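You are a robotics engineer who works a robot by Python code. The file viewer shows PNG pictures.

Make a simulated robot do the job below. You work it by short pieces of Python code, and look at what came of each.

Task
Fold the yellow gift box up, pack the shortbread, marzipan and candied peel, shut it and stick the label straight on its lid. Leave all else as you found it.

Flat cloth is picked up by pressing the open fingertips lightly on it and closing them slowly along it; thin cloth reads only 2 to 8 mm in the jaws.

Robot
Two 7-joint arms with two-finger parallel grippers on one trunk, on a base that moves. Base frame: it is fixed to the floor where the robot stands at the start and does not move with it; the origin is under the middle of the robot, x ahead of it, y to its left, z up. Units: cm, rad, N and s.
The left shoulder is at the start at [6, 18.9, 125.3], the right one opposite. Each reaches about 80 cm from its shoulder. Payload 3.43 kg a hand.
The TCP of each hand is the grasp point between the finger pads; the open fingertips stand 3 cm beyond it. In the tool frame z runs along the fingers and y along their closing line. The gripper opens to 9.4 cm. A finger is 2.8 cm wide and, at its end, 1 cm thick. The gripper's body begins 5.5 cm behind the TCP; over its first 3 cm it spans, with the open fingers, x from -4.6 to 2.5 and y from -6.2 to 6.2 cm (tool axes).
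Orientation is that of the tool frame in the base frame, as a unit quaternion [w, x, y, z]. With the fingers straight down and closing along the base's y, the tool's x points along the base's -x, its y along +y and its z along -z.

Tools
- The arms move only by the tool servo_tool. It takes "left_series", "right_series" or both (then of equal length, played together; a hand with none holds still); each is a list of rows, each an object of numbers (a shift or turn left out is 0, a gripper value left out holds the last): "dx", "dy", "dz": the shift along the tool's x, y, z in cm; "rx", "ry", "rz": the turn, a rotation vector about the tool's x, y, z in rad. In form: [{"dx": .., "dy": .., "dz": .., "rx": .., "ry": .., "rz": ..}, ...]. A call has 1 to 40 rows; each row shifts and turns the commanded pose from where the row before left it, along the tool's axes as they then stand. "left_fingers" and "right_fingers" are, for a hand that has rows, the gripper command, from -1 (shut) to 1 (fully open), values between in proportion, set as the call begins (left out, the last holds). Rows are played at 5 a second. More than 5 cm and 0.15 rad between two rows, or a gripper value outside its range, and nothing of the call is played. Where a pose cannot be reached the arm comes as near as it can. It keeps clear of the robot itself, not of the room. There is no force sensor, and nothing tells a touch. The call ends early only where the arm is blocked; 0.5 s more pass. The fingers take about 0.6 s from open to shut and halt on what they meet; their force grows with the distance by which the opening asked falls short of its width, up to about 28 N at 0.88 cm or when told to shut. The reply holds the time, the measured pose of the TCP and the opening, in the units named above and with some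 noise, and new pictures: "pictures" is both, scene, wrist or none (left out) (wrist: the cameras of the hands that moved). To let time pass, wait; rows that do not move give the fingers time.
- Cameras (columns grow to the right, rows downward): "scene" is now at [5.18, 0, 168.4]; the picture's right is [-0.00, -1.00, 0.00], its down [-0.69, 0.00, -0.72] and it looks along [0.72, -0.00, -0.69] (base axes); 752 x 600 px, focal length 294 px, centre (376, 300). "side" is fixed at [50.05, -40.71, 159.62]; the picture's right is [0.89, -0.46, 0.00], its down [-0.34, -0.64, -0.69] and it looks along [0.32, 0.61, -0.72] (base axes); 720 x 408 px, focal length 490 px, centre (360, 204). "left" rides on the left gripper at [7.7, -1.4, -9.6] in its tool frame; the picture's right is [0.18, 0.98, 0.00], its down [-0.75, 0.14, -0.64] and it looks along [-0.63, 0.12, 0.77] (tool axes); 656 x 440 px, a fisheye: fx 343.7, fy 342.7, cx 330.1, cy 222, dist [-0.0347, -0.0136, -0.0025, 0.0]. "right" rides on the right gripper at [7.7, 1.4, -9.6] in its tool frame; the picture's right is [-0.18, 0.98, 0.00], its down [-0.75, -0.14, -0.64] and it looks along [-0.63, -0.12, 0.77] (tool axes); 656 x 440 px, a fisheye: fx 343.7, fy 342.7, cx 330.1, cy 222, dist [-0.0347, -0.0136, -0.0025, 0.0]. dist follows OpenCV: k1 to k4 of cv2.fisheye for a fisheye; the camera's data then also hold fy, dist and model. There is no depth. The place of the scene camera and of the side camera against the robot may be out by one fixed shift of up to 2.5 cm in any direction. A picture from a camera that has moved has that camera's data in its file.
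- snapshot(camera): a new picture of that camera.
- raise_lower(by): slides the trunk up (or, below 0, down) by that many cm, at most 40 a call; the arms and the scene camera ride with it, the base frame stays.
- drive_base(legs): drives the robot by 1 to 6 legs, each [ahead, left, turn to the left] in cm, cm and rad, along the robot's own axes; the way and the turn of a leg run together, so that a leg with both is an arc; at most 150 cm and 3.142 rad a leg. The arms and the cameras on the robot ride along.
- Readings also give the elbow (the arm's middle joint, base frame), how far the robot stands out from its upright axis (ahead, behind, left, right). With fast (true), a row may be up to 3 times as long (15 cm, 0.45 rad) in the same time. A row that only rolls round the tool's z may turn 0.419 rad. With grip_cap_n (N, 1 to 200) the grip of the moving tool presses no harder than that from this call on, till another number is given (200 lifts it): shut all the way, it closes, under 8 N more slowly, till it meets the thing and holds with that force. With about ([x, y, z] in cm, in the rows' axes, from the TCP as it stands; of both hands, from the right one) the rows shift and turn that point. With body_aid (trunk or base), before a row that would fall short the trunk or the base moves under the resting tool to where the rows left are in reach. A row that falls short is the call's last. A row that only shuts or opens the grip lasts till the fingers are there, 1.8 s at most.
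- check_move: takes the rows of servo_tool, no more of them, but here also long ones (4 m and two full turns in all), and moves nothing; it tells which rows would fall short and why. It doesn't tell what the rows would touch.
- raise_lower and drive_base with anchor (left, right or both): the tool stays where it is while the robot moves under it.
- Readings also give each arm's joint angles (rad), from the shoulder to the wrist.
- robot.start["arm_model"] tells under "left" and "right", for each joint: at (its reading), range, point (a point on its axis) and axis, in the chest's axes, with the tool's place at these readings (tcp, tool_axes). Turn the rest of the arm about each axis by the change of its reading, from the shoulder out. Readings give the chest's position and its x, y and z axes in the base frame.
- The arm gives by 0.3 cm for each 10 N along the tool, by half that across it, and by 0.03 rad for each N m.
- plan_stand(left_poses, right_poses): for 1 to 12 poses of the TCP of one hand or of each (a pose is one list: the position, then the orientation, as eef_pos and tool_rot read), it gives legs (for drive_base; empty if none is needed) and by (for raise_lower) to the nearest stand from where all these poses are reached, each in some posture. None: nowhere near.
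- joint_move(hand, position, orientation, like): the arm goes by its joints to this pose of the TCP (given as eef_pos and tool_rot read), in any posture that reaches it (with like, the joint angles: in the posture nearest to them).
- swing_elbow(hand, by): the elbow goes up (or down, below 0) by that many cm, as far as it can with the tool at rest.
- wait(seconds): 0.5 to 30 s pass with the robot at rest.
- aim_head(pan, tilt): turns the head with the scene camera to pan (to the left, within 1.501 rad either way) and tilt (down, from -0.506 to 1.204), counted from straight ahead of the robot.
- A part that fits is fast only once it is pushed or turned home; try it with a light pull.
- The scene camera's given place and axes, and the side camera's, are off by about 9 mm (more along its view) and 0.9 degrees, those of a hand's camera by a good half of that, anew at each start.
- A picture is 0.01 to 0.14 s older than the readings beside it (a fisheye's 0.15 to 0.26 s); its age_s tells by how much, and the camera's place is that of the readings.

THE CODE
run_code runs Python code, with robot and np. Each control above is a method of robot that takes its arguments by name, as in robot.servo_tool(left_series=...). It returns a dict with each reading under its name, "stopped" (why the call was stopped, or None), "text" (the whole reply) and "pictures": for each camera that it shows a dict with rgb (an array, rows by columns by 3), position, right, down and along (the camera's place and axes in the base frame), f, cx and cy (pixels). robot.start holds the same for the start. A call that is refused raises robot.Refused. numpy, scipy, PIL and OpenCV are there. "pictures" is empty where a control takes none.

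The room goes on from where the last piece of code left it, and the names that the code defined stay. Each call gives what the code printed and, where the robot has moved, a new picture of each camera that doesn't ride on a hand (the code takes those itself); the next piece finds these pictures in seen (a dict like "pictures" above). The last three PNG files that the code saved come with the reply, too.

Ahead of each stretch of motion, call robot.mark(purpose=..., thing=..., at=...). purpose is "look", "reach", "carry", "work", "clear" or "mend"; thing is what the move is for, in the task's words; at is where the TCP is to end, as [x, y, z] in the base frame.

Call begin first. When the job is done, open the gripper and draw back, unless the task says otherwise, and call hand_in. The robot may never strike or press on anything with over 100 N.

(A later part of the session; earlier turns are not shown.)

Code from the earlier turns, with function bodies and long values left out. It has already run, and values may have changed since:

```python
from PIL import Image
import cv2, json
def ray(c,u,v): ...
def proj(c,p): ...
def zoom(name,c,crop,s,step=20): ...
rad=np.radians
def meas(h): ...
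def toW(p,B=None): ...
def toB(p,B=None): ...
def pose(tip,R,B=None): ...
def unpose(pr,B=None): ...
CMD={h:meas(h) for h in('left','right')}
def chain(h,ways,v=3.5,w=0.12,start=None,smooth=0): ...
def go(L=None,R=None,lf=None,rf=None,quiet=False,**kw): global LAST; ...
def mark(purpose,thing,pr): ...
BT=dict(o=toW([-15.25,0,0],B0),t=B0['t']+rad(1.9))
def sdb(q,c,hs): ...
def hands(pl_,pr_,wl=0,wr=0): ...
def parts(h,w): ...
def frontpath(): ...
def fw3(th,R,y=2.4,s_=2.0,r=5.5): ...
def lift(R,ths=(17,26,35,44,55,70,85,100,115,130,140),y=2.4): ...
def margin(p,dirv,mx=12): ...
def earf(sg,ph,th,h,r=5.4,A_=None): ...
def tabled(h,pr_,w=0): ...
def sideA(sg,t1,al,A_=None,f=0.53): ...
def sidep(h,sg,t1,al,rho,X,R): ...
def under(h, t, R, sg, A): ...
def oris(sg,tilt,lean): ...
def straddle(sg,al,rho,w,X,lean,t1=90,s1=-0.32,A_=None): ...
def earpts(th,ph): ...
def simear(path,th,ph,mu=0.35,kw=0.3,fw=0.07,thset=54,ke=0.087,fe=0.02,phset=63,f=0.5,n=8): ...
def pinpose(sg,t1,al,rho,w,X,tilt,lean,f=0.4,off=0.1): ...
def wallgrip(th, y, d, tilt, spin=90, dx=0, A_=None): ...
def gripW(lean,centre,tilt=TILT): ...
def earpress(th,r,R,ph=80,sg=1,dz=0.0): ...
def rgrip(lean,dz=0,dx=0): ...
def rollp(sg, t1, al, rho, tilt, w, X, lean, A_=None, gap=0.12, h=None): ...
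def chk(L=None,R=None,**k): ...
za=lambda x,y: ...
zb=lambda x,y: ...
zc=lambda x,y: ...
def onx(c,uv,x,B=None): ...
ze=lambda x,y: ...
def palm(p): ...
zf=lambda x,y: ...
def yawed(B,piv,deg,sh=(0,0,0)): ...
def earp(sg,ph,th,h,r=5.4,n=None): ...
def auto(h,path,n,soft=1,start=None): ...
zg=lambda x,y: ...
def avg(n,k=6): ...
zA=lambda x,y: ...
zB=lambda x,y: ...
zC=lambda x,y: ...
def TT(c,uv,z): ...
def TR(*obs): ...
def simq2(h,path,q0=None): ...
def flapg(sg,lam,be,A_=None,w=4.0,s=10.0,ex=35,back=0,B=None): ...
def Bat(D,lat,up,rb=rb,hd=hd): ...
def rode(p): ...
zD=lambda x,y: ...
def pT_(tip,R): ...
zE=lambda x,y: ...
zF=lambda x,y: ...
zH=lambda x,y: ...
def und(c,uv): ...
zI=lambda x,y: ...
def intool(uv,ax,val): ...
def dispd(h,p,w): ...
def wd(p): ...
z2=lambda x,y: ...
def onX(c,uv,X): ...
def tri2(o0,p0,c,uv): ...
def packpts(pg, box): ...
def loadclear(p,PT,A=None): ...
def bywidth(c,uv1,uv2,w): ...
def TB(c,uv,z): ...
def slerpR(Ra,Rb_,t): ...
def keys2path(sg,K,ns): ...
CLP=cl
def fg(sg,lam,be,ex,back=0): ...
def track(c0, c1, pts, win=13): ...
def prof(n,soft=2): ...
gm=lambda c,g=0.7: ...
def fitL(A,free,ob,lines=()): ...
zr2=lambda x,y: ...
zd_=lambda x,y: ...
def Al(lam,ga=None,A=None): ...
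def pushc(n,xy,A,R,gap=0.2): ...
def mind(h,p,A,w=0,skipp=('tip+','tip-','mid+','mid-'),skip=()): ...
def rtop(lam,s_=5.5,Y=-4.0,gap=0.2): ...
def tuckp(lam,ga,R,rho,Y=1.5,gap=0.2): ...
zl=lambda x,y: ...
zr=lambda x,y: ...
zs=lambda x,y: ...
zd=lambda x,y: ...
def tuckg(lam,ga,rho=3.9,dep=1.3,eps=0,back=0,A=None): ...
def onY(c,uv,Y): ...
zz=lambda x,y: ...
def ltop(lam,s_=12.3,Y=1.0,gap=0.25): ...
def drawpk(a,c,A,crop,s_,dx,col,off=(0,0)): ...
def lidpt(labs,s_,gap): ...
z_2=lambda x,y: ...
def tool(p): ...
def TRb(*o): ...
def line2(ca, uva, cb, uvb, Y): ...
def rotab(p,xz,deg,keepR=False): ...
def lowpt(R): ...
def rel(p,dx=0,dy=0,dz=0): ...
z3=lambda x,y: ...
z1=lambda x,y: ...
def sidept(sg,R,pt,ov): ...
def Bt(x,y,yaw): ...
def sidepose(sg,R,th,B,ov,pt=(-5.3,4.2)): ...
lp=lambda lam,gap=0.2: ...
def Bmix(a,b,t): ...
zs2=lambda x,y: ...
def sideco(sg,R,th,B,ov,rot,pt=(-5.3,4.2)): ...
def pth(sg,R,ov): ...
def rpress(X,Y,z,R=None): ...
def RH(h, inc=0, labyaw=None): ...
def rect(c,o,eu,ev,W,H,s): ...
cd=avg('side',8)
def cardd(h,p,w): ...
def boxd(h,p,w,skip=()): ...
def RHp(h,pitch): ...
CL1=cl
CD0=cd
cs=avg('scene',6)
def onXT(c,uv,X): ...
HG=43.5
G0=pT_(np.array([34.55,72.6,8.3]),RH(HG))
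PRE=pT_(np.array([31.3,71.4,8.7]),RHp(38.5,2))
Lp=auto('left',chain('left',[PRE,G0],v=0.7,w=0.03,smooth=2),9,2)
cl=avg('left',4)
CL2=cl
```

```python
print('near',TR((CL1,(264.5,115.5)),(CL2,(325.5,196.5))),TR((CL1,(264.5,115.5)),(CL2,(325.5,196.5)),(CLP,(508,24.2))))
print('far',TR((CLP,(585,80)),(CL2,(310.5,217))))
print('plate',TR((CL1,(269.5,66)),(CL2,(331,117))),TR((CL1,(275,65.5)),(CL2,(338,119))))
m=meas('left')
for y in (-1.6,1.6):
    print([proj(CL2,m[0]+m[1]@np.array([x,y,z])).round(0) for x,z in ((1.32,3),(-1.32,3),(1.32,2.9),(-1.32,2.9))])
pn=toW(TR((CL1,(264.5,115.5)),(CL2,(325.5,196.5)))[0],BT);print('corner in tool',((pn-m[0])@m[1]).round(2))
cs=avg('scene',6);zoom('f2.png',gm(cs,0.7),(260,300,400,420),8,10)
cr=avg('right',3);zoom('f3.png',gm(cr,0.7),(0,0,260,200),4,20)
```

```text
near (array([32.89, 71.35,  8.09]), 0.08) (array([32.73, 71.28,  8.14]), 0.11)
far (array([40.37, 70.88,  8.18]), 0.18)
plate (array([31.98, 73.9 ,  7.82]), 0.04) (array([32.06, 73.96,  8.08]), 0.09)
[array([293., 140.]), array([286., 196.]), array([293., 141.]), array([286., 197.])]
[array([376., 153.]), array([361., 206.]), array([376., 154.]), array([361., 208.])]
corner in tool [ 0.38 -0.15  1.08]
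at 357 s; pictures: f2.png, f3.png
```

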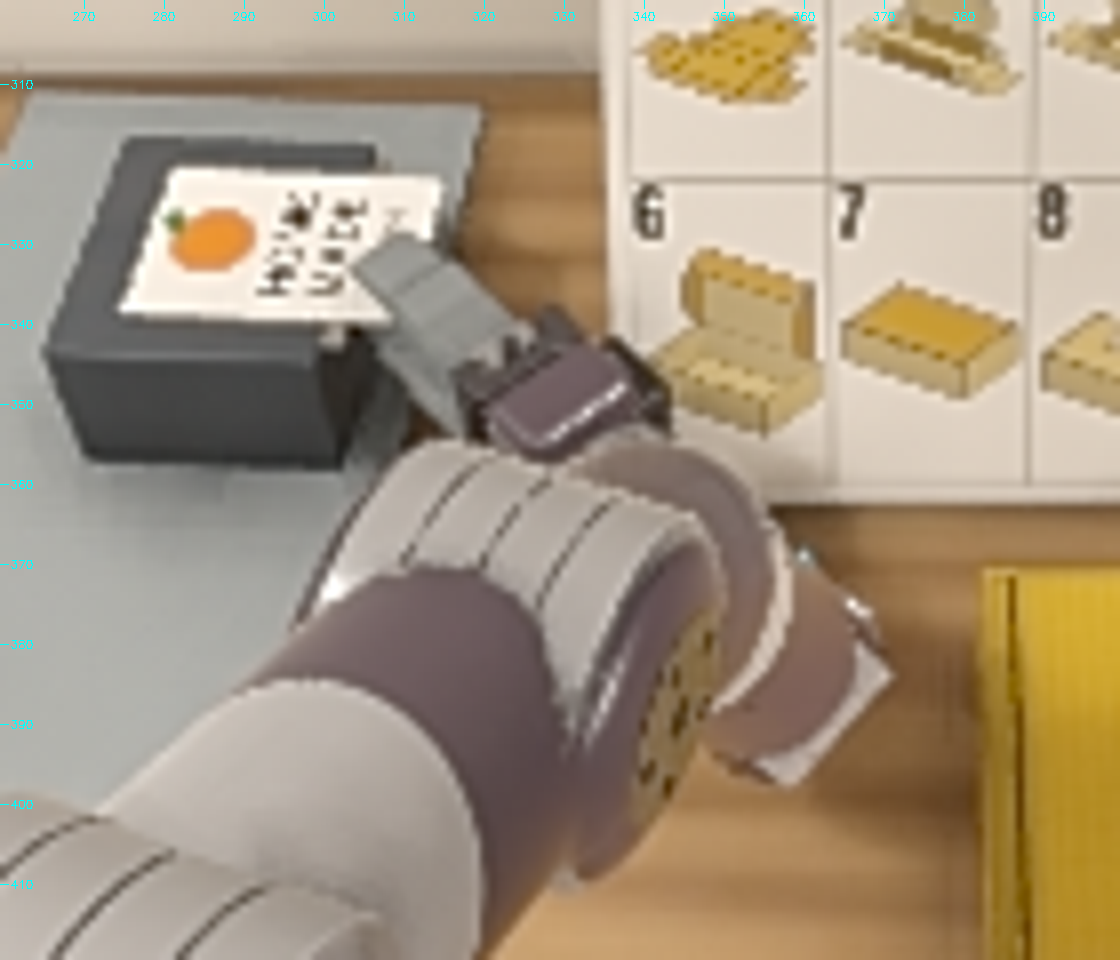

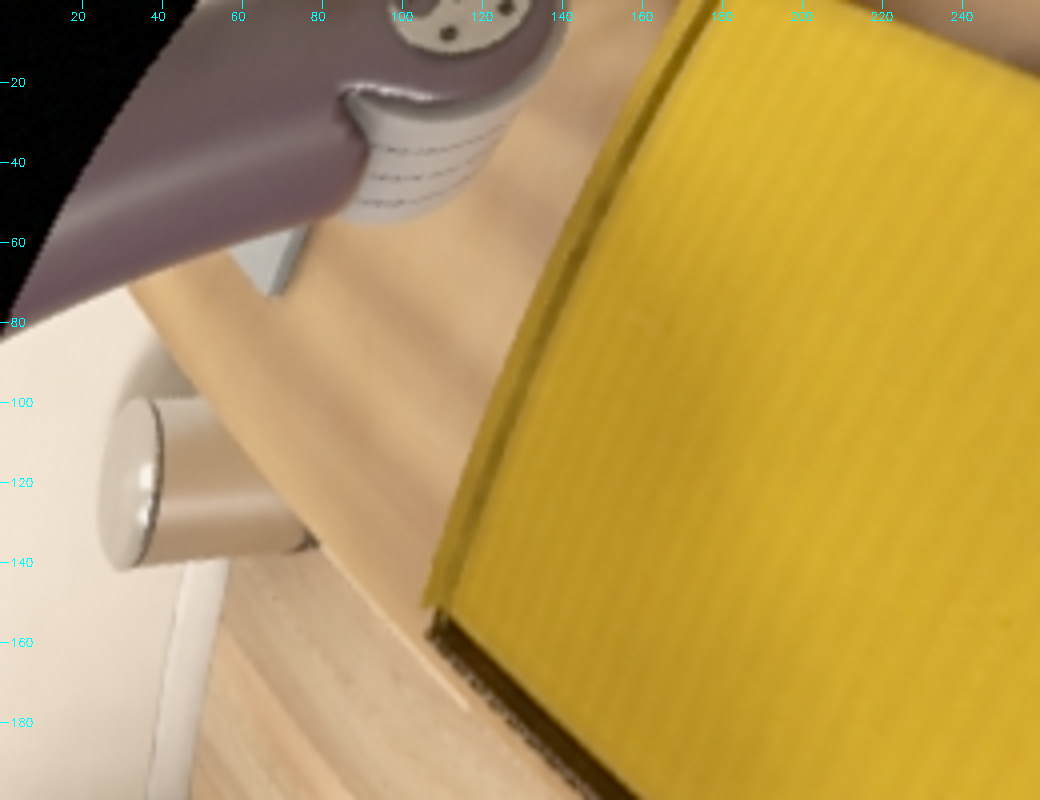

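```python
G1=pT_(np.array([34.65,72.68,8.2]),RH(HG))
mark('reach','label',G1)
go([G1,G1,G1],lf=-1)
cl=avg('left',3);CL3=cl;MG=meas('left');CS3=avg('scene',4)
P1=pT_(np.array([34.55,71.4,8.6]),RH(HG))
mark('work','label',P1)
go(auto('left',chain('left',[P1],v=0.3),5,1))
cl=avg('left',3);cs=avg('scene',4)
a=np.hstack([gm(CL3,0.65)['rgb'][0:260,230:430],gm(cl,0.65)['rgb'][0:260,230:430]]).astype(np.uint8)
Image.fromarray(a).resize((1400,910),Image.BICUBIC).save('f1.png')
a=np.hstack([CS3['rgb'][305:385,260:350],cs['rgb'][305:385,260:350]]).astype(np.uint8)
Image.fromarray(a).resize((1440,640),Image.BICUBIC).save('f2.png')
```

```text
left tip [20.17 35.44  8.09] err [ 0.02 -0.24 -0.11] rot [ 0.4 -0.1  0.3] open 0.04 q [-0.34  1.68  0.16  0.86  1.15 -1.39 -1.97]
right tip [ 3.01 -8.82 12.19] err [ 0.    0.08 -0.07] rot [-0.4  0.2 -0. ] open 0.0 q [ 0.42  0.68  0.49  1.55 -2.11 -0.65 -2.04]
left tip [19.88 34.18  8.71] err [-0.17 -0.22  0.11] rot [ 0.3 -0.1  0.3] open 0.04 q [-0.37  1.67  0.16  0.87  1.18 -1.4  -1.98]
right tip [ 3.01 -8.83 12.19] err [ 0.    0.07 -0.07] rot [-0.4  0.2 -0. ] open 0.0 q [ 0.42  0.68  0.49  1.55 -2.11 -0.65 -2.04]
at 359 s; pictures: scene, side, f1.png, f2.png
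```

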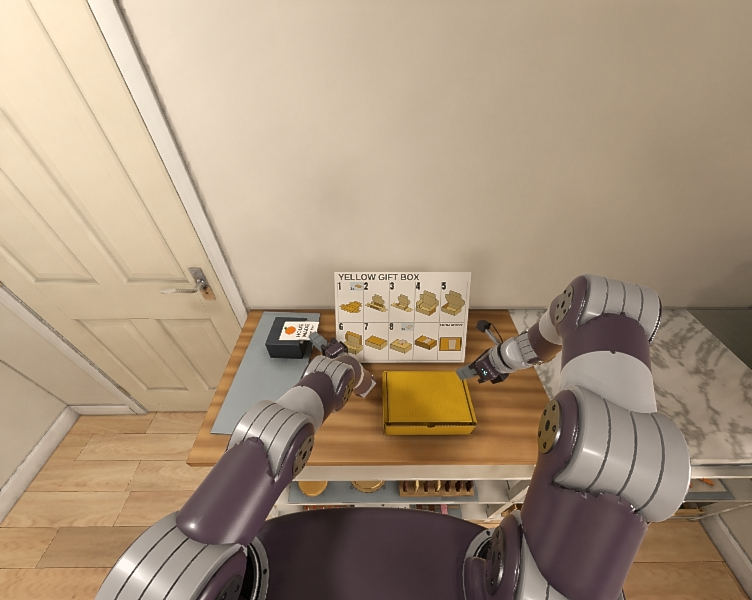

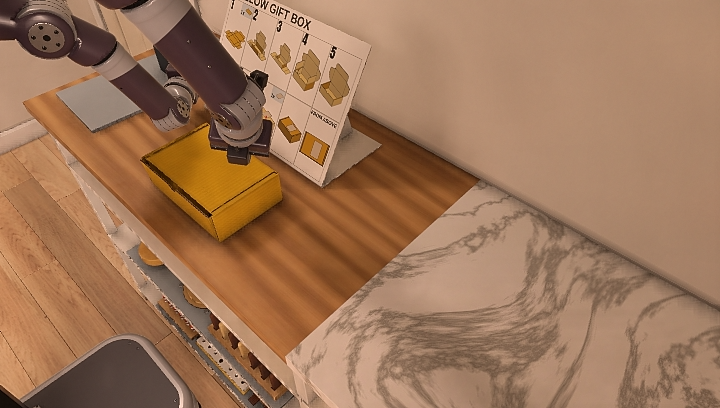

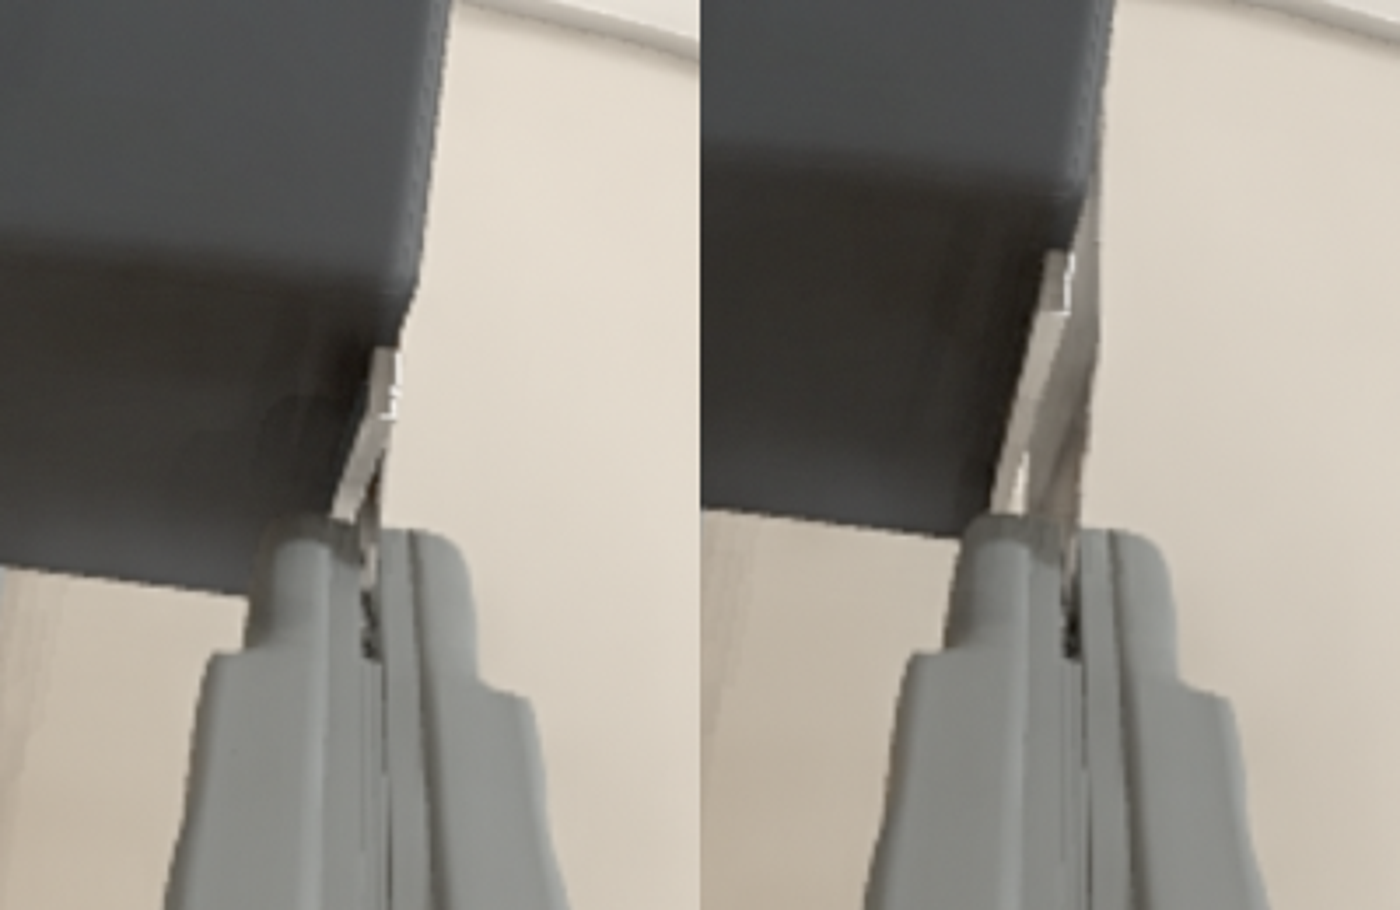

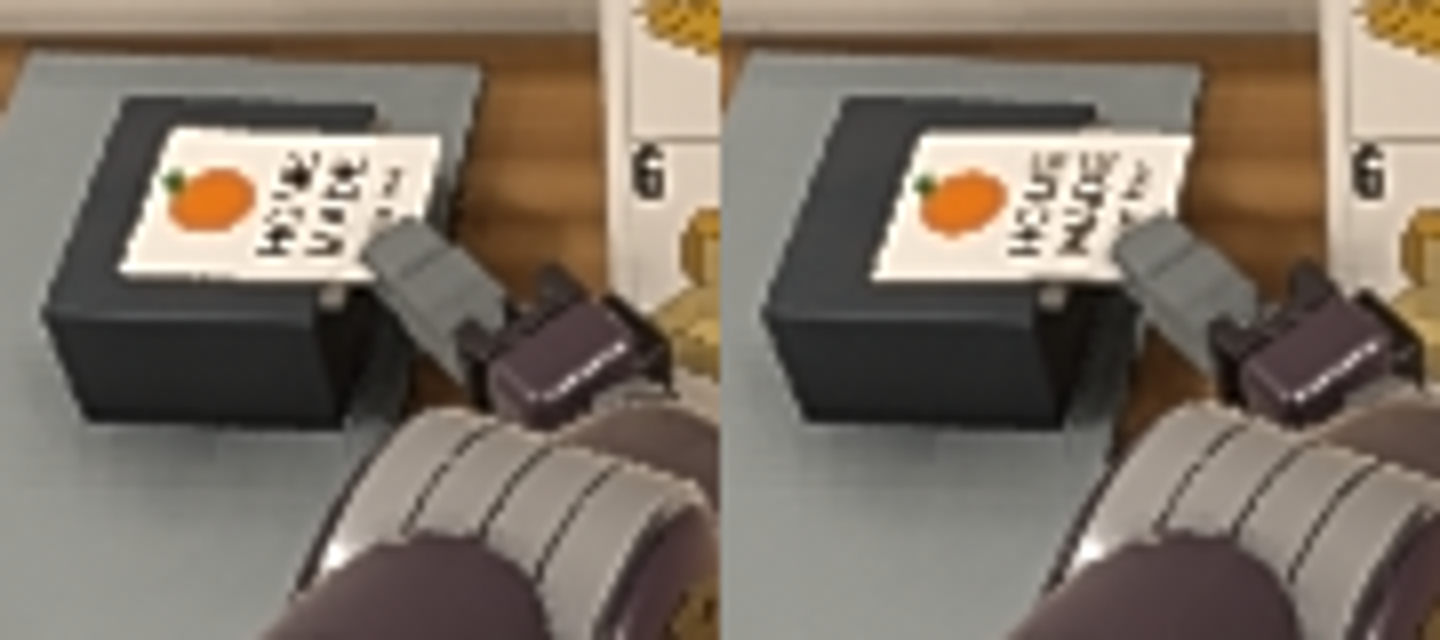

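```python
P2=pT_(np.array([34.0,69.0,11.0]),RH(41));P3_=pT_(np.array([30.5,63.5,17.0]),RH(30))
Lp=auto('left',chain('left',[P2,P3_],v=0.8,w=0.03,smooth=3),11,2)
for p in Lp: print(unpose(p,BT)[0].round(1),boxd('left',p,0),cardd('left',p,0))
print(simq2('left',Lp)[1:])
```

```text
[34.5 71.1  8.9] (-0.15, 'J6') (1.7, 'body')
[34.3 70.5  9.5] (-0.35, 'J6') (2.1, 'body')
[34.1 69.6 10.4] (-0.47, 'J6') (2.9, 'body')
[33.8 68.7 11.3] (-0.32, 'J6') (3.5, 'mid-')
[33.3 67.9 12.2] (0.07, 'J6') (3.6, 'mid-')
[32.8 67.1 13.1] (0.59, 'J6') (3.8, 'tip-')
[32.3 66.3 13.9] (1.2, 'J6') (4.1, 'tip-')
[31.8 65.5 14.8] (1.86, 'J6') (4.6, 'tip-')
[31.3 64.7 15.7] (2.57, 'J6') (5.4, 'tip-')
[30.8 63.9 16.6] (3.32, 'J6') (6.3, 'tip-')
[30.5 63.5 17. ] (3.71, 'J6') (6.8, 'tip-')
(np.float64(0.0), np.float64(0.06))
at 359 s; pictures: none, as the robot has not moved
```

```python
P2=pT_(np.array([34.0,70.0,12.0]),RH(39));P3_=pT_(np.array([27.5,63.5,18.0]),RH(22))
Lp=auto('left',chain('left',[P2,P3_],v=0.8,w=0.03,smooth=3),11,2)
print([boxd('left',p,0)[0] for p in Lp],[cardd('left',p,0)[0] for p in Lp],simq2('left',Lp)[1:])
mark('carry','label',P3_)
go(Lp)
cl=avg('left',3);cs=avg('scene',4);cr=avg('right',3)
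zoom('f1.png',gm(cl,0.8),(0,0,656,440),2,40)
zoom('f2.png',cs,(260,280,420,420),7,10)
```

```text
[0.09, 0.4, 1.05, 1.67, 2.18, 2.73, 3.34, 3.99, 4.68, 5.39, 5.76] [1.8, 2.5, 3.7, 4.8, 5.2, 5.4, 6.1, 7.0, 8.2, 9.4, 10.0] (np.float64(0.0), np.float64(0.08))
left tip [12.55 26.32 17.95] err [-0.45 -0.18 -0.05] rot [-0.2 -0.1  0.1] open 0.04 q [-0.51  1.07  0.48  1.55  0.91 -1.54 -1.6 ]
right tip [ 3.01 -8.81 12.19] err [ 0.01  0.09 -0.07] rot [-0.4  0.2 -0. ] open 0.0 q [ 0.42  0.68  0.49  1.55 -2.11 -0.65 -2.03]
at 362 s; pictures: scene, side, f1.png, f2.png
```

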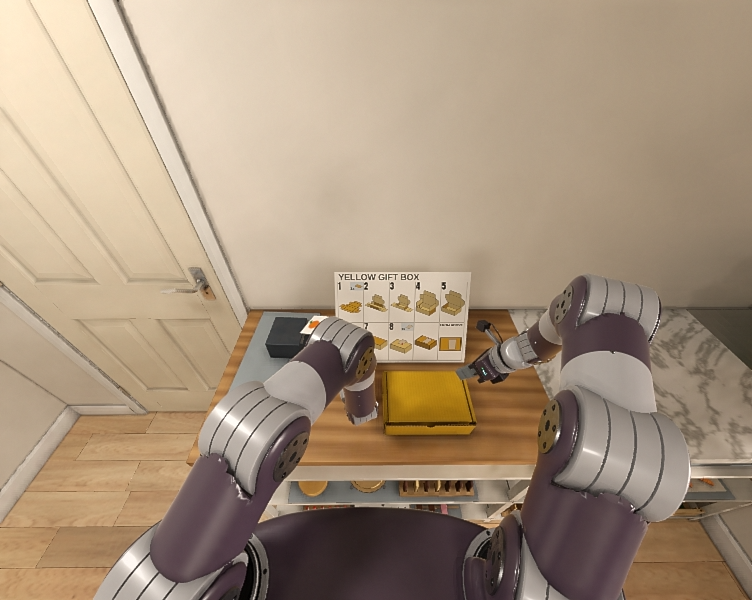

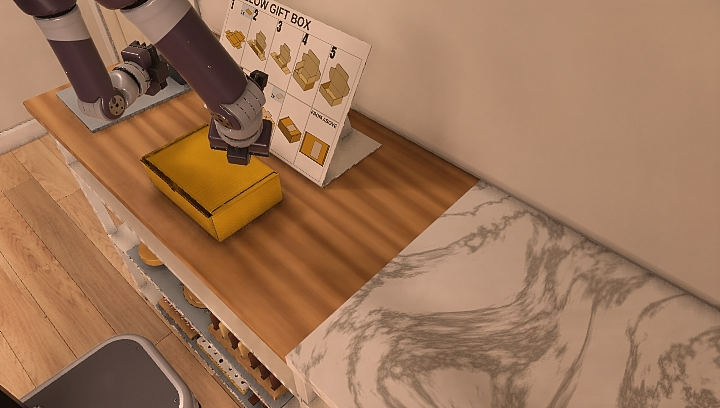

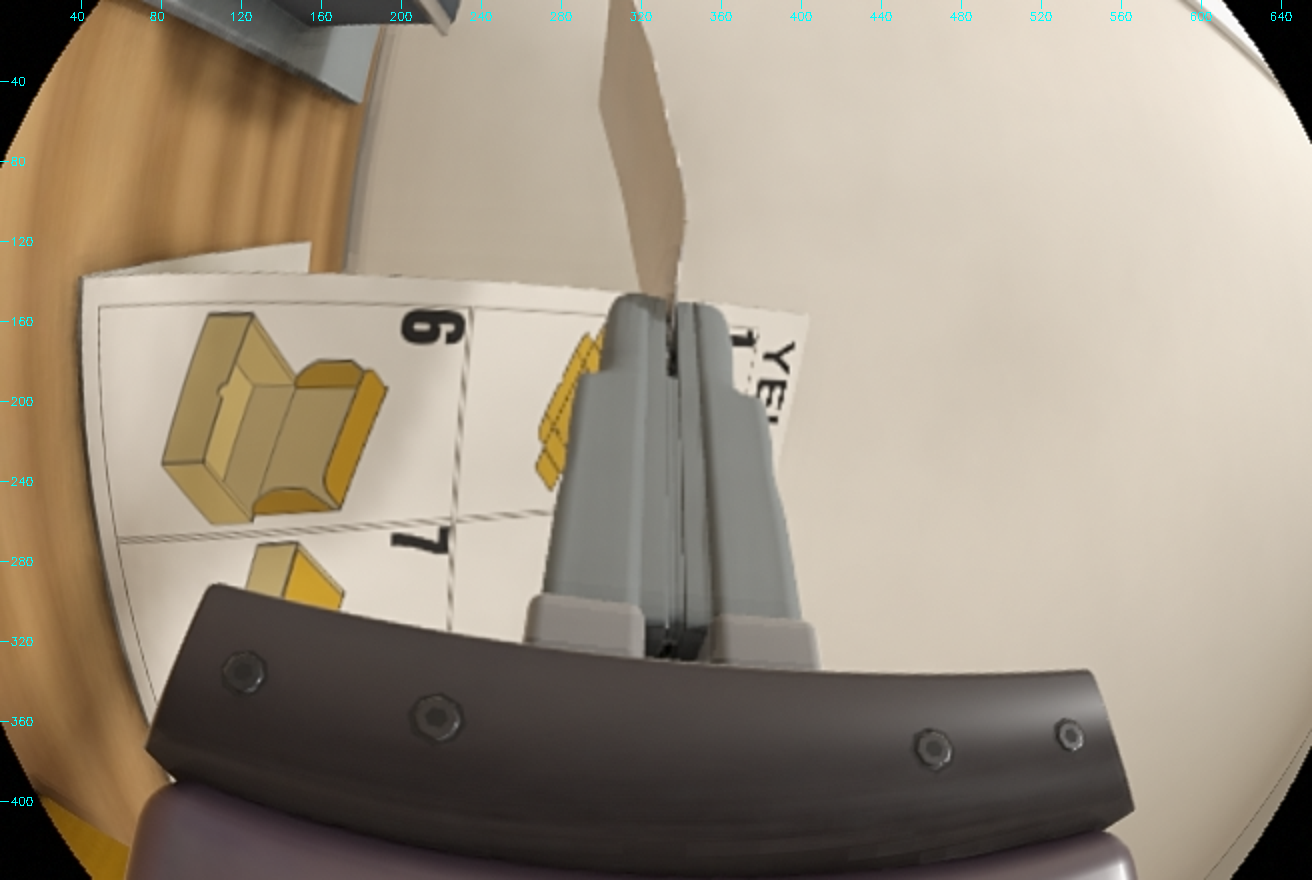

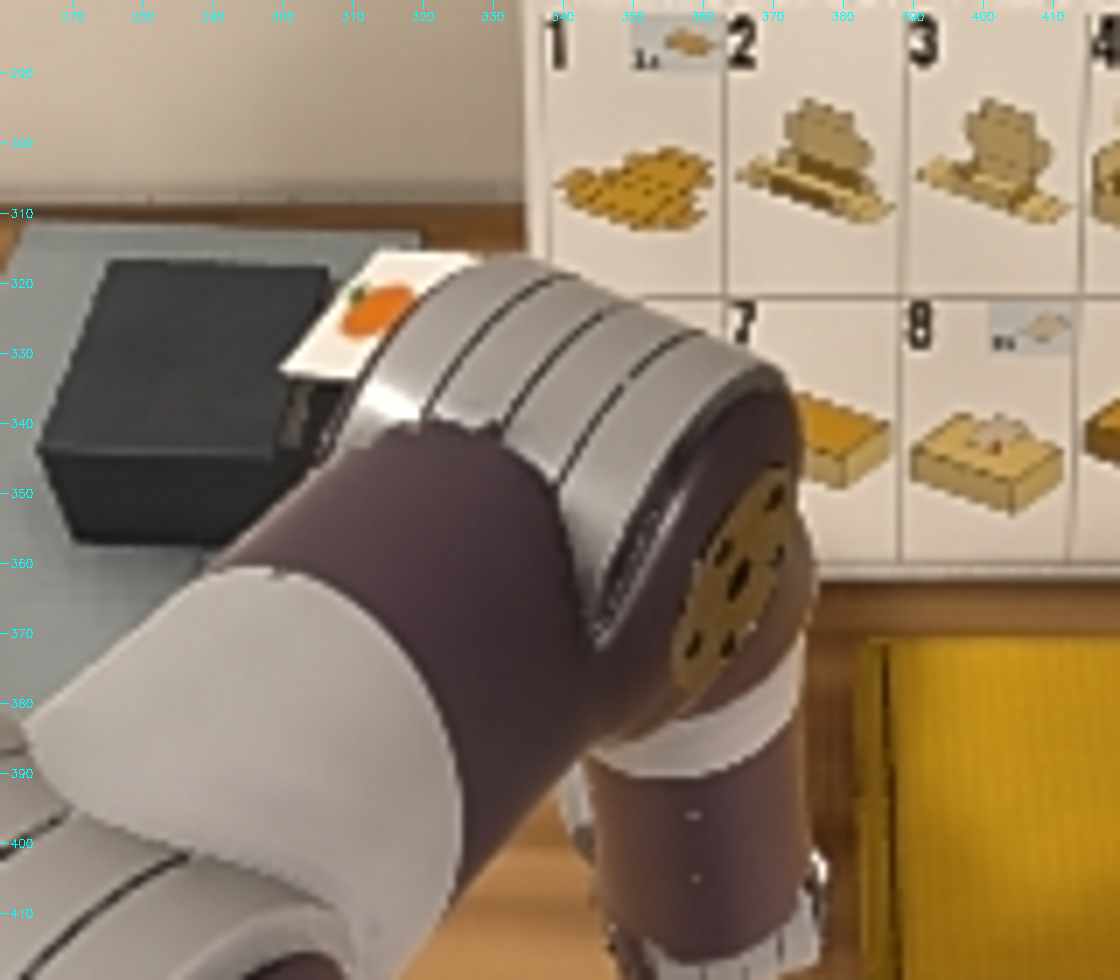

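```python
CL4=cl;M4=meas('left');CS4=cs
LB=dict(a0=1.24,b0=1.81,ang=43.5,d0=0,d1=15,d2=3,L=11.5,W=7.65,s1=3.8,s2=7.6)
def LP(m,ab,Lb=None):
    # world points of the held label; ab rows (a along from gripped end, b across from its left edge)
    Lb=Lb or LB;ab=np.atleast_2d(np.array(ab,float));g=rad(Lb['ang'])
    ea=np.array([np.sin(g),0,np.cos(g)]);eb=np.array([-np.cos(g),0,np.sin(g)]);en=np.array([0,1.,0]);out=[]
    for a,b in ab:
        t0=rad(Lb['d0']);t1=t0+rad(Lb['d1']);t2=t1+rad(Lb['d2'])
        l0=min(a,Lb['s1'])-Lb['a0'];l1=np.clip(a-Lb['s1'],0,Lb['s2']-Lb['s1']);l2=max(a-Lb['s2'],0)
        q=np.array([0,0,3.])+ea*(l0*np.cos(t0)+l1*np.cos(t1)+l2*np.cos(t2))-en*(l0*np.sin(t0)+l1*np.sin(t1)+l2*np.sin(t2))+eb*(b-Lb['b0'])
        out.append(m[0]+m[1]@q)
    return np.array(out)
def labout(Lb=None):
    Lb=Lb or LB;L_,W_=Lb['L'],Lb['W'];c=[(0,0),(L_,0),(L_,W_),(0,W_),(0,0)]
    return np.concatenate([np.linspace(c[i],c[i+1],24) for i in range(4)])
def overp(name,c,W,crop,s,g=1,col=(0,120,255)):
    zoom(name,gm(c,g),crop,s,10 if s>5 else 20);a=np.array(Image.open(name))
    for u,v in (proj(c,W)+.5-crop[:2])*s:
        if abs(u)<5000 and abs(v)<5000: cv2.circle(a,(int(u),int(v)),1,col,-1)
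    Image.fromarray(a).save(name)
overp('f1.png',CL4,LP(M4,labout()),(250,0,400,180),6)
overp('f2.png',CS4,LP(M4,labout()),(280,300,360,360),12)
```

```text
at 362 s; pictures: f1.png, f2.png
```

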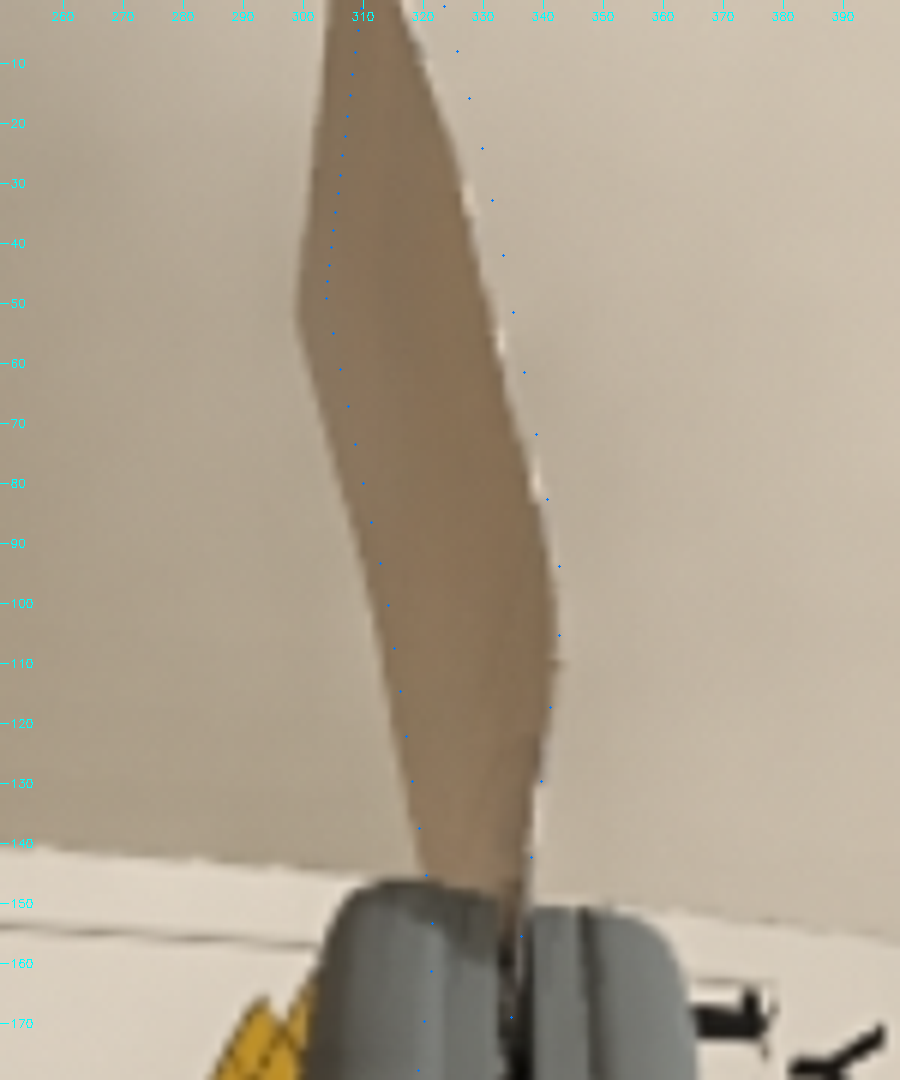

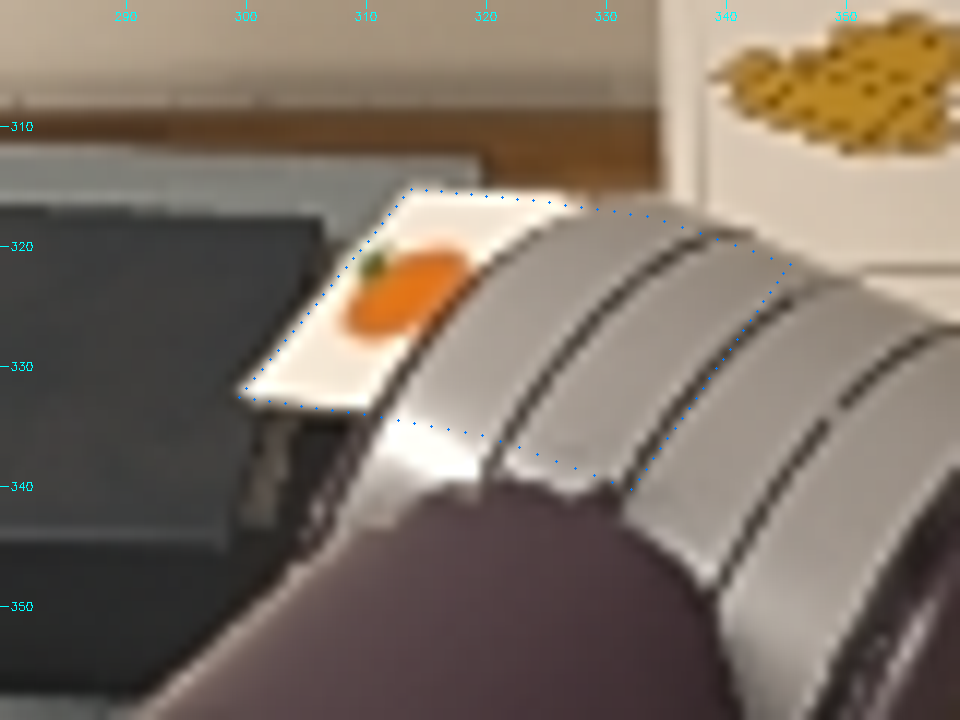

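```python
LB.update(d1=17.5,d2=4.3)
def labcard(m):
    q=toB(LP(m,labout()),BT)-np.array([30,42.4,0]);n_=np.array([-1,0,0.55])/np.hypot(1,0.55);u_=np.array([0.55,0,1])/np.hypot(1,0.55)
    return round(float(sdb(np.c_[q@n_+0.3,q[:,1],q@u_-14.8],np.zeros(3),np.array([0.3,21.2,14.9])).min()),1)
def labR(m,pr_):
    q=(LP(m,labout())-pr_[0])@pr_[1];return round(min(float(sdb(q,c,hs).min()) for c,hs in parts('right',0).values()),1)
def LAY(X,Y,z,inc=20,yaw=0): return pose(np.array([X,Y,z]),RH(yaw-LB['ang'],inc,yaw))
HOV=LAY(-2.6,0.1,14.2)
wa=pT_(np.array([18,52,18]),RH(-10,8,33.5));wb=pT_(np.array([12.5,41,16]),RH(-38,17,5.5))
Lp=auto('left',chain('left',[wa,wb,HOV],v=1,w=0.04,smooth=5),16,2)
for p in Lp: 
    q=toB(LP(p,labout()));print(unpose(p)[0].round(1),boxd('left',p,0),labcard(p),labR(p,CMD['right']),q[:,2].min().round(1),hands(p,CMD['right'])[0])
Q,e_,dq=simq2('left',Lp+[LAY(-3.85,0.1,9.4)]);print(e_,dq,Q[-2:].round(2),chk(L=Lp+[LAY(-3.85,0.1,9.4)]))
for X,z in ((-2.6,12.5),(-3.5,10.9),(-3.85,9.4)): print(boxd('left',LAY(X,0.1,z),0),boxd('left',LAY(X,0.1,z),1.2))
```

```text
[12.5 25.9 18. ] (5.94, 'J6') 4.4 33.3 15.3 23.1
[11.6 24.8 18. ] (6.4, 'J6') 4.0 31.6 15.2 23.5
[10.2 23.1 18. ] (7.28, 'J6') 3.2 29.1 15.0 23.7
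[ 8.8 21.5 18. ] (7.98, 'house') 3.7 26.6 14.8 23.0
[ 7.4 19.8 18. ] (7.62, 'body') 4.6 24.2 14.6 22.5
[ 6.1 18.1 18. ] (7.2, 'body') 5.6 21.8 14.4 21.6
[ 4.7 16.4 18. ] (6.89, 'body') 6.7 19.6 14.2 20.9
[ 3.4 14.6 17.9] (6.65, 'body') 7.6 17.4 13.9 20.2
[ 2.4 12.7 17.6] (6.45, 'body') 8.4 15.3 13.3 19.4
[ 1.4 10.8 17.2] (6.2, 'body') 9.1 13.2 12.7 17.6
[ 0.5  8.9 16.9] (5.88, 'body') 10.0 11.2 12.1 15.9
[-0.5  7.  16.5] (5.44, 'body') 10.9 9.5 11.5 14.2
[-1.4  5.  16.1] (5.01, 'body') 11.8 7.5 10.9 12.6
[-2.1  3.  15.5] (4.52, 'body') 12.4 5.1 10.1 11.1
[-2.4  1.1 14.7] (3.81, 'body') 12.6 3.2 9.0 9.8
[-2.6  0.1 14.2] (3.44, 'body') 12.6 2.6 8.4 9.1
every row is in reach
0.0 0.16 [[-0.72  0.93  0.59  1.8  -0.06 -1.5  -1.34]
 [-0.75  1.09  0.6   1.68 -0.03 -1.56 -1.33]] every row is in reach
(1.74, 'body') (1.74, 'body')
(1.0, 'body') (1.0, 'body')
(0.58, 'cam') (0.33, 'mid-')
at 362 s; pictures: scene, side
```

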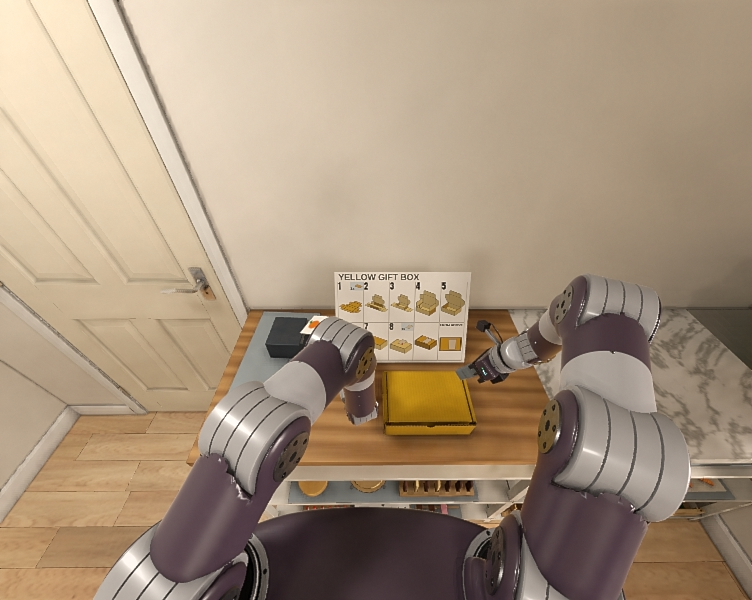

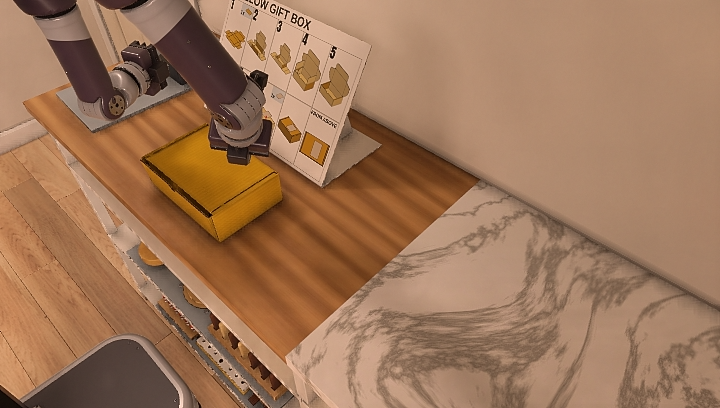

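```python
CR5=avg('right',4);CS5=avg('scene',6)
HOV=LAY(-2.6,0.1,14.5)
Lp=auto('left',chain('left',[wa,wb,HOV],v=1,w=0.04,smooth=5),17,2)
mark('carry','label',HOV)
go(Lp)
cl=avg('left',3);cs=avg('scene',6);cr=avg('right',4);cd=avg('side',4);M6=meas('left')
tgt=np.concatenate([np.linspace(a,b,24) for a,b in [((-5.5,1.83,7.1),(6,1.83,7.1)),((6,1.83,7.1),(6,-5.83,7.1)),((6,-5.83,7.1),(-5.5,-5.83,7.1)),((-5.5,-5.83,7.1),(-5.5,1.83,7.1))]])
W6=np.vstack([LP(M6,labout()),toW(tgt)])
overp('f1.png',cr,W6,(80,0,480,330),3.2)
overp('f2.png',cs,W6,(360,340,490,450),9)
overp('f3.png',cl,W6,(150,0,450,260),4,0.8)
```

```text
left tip [-2.86 -0.14 14.48] err [-0.26 -0.24 -0.02] rot [ 0.  -0.   0.1] open 0.04 q [-0.74  0.91  0.61  1.79 -0.04 -1.48 -1.34]
right tip [ 3.01 -8.8  12.19] err [ 0.    0.1  -0.07] rot [-0.5  0.2 -0. ] open 0.0 q [ 0.41  0.68  0.49  1.55 -2.11 -0.65 -2.03]
at 365 s; pictures: scene, side, f1.png, f2.png, f3.png
```

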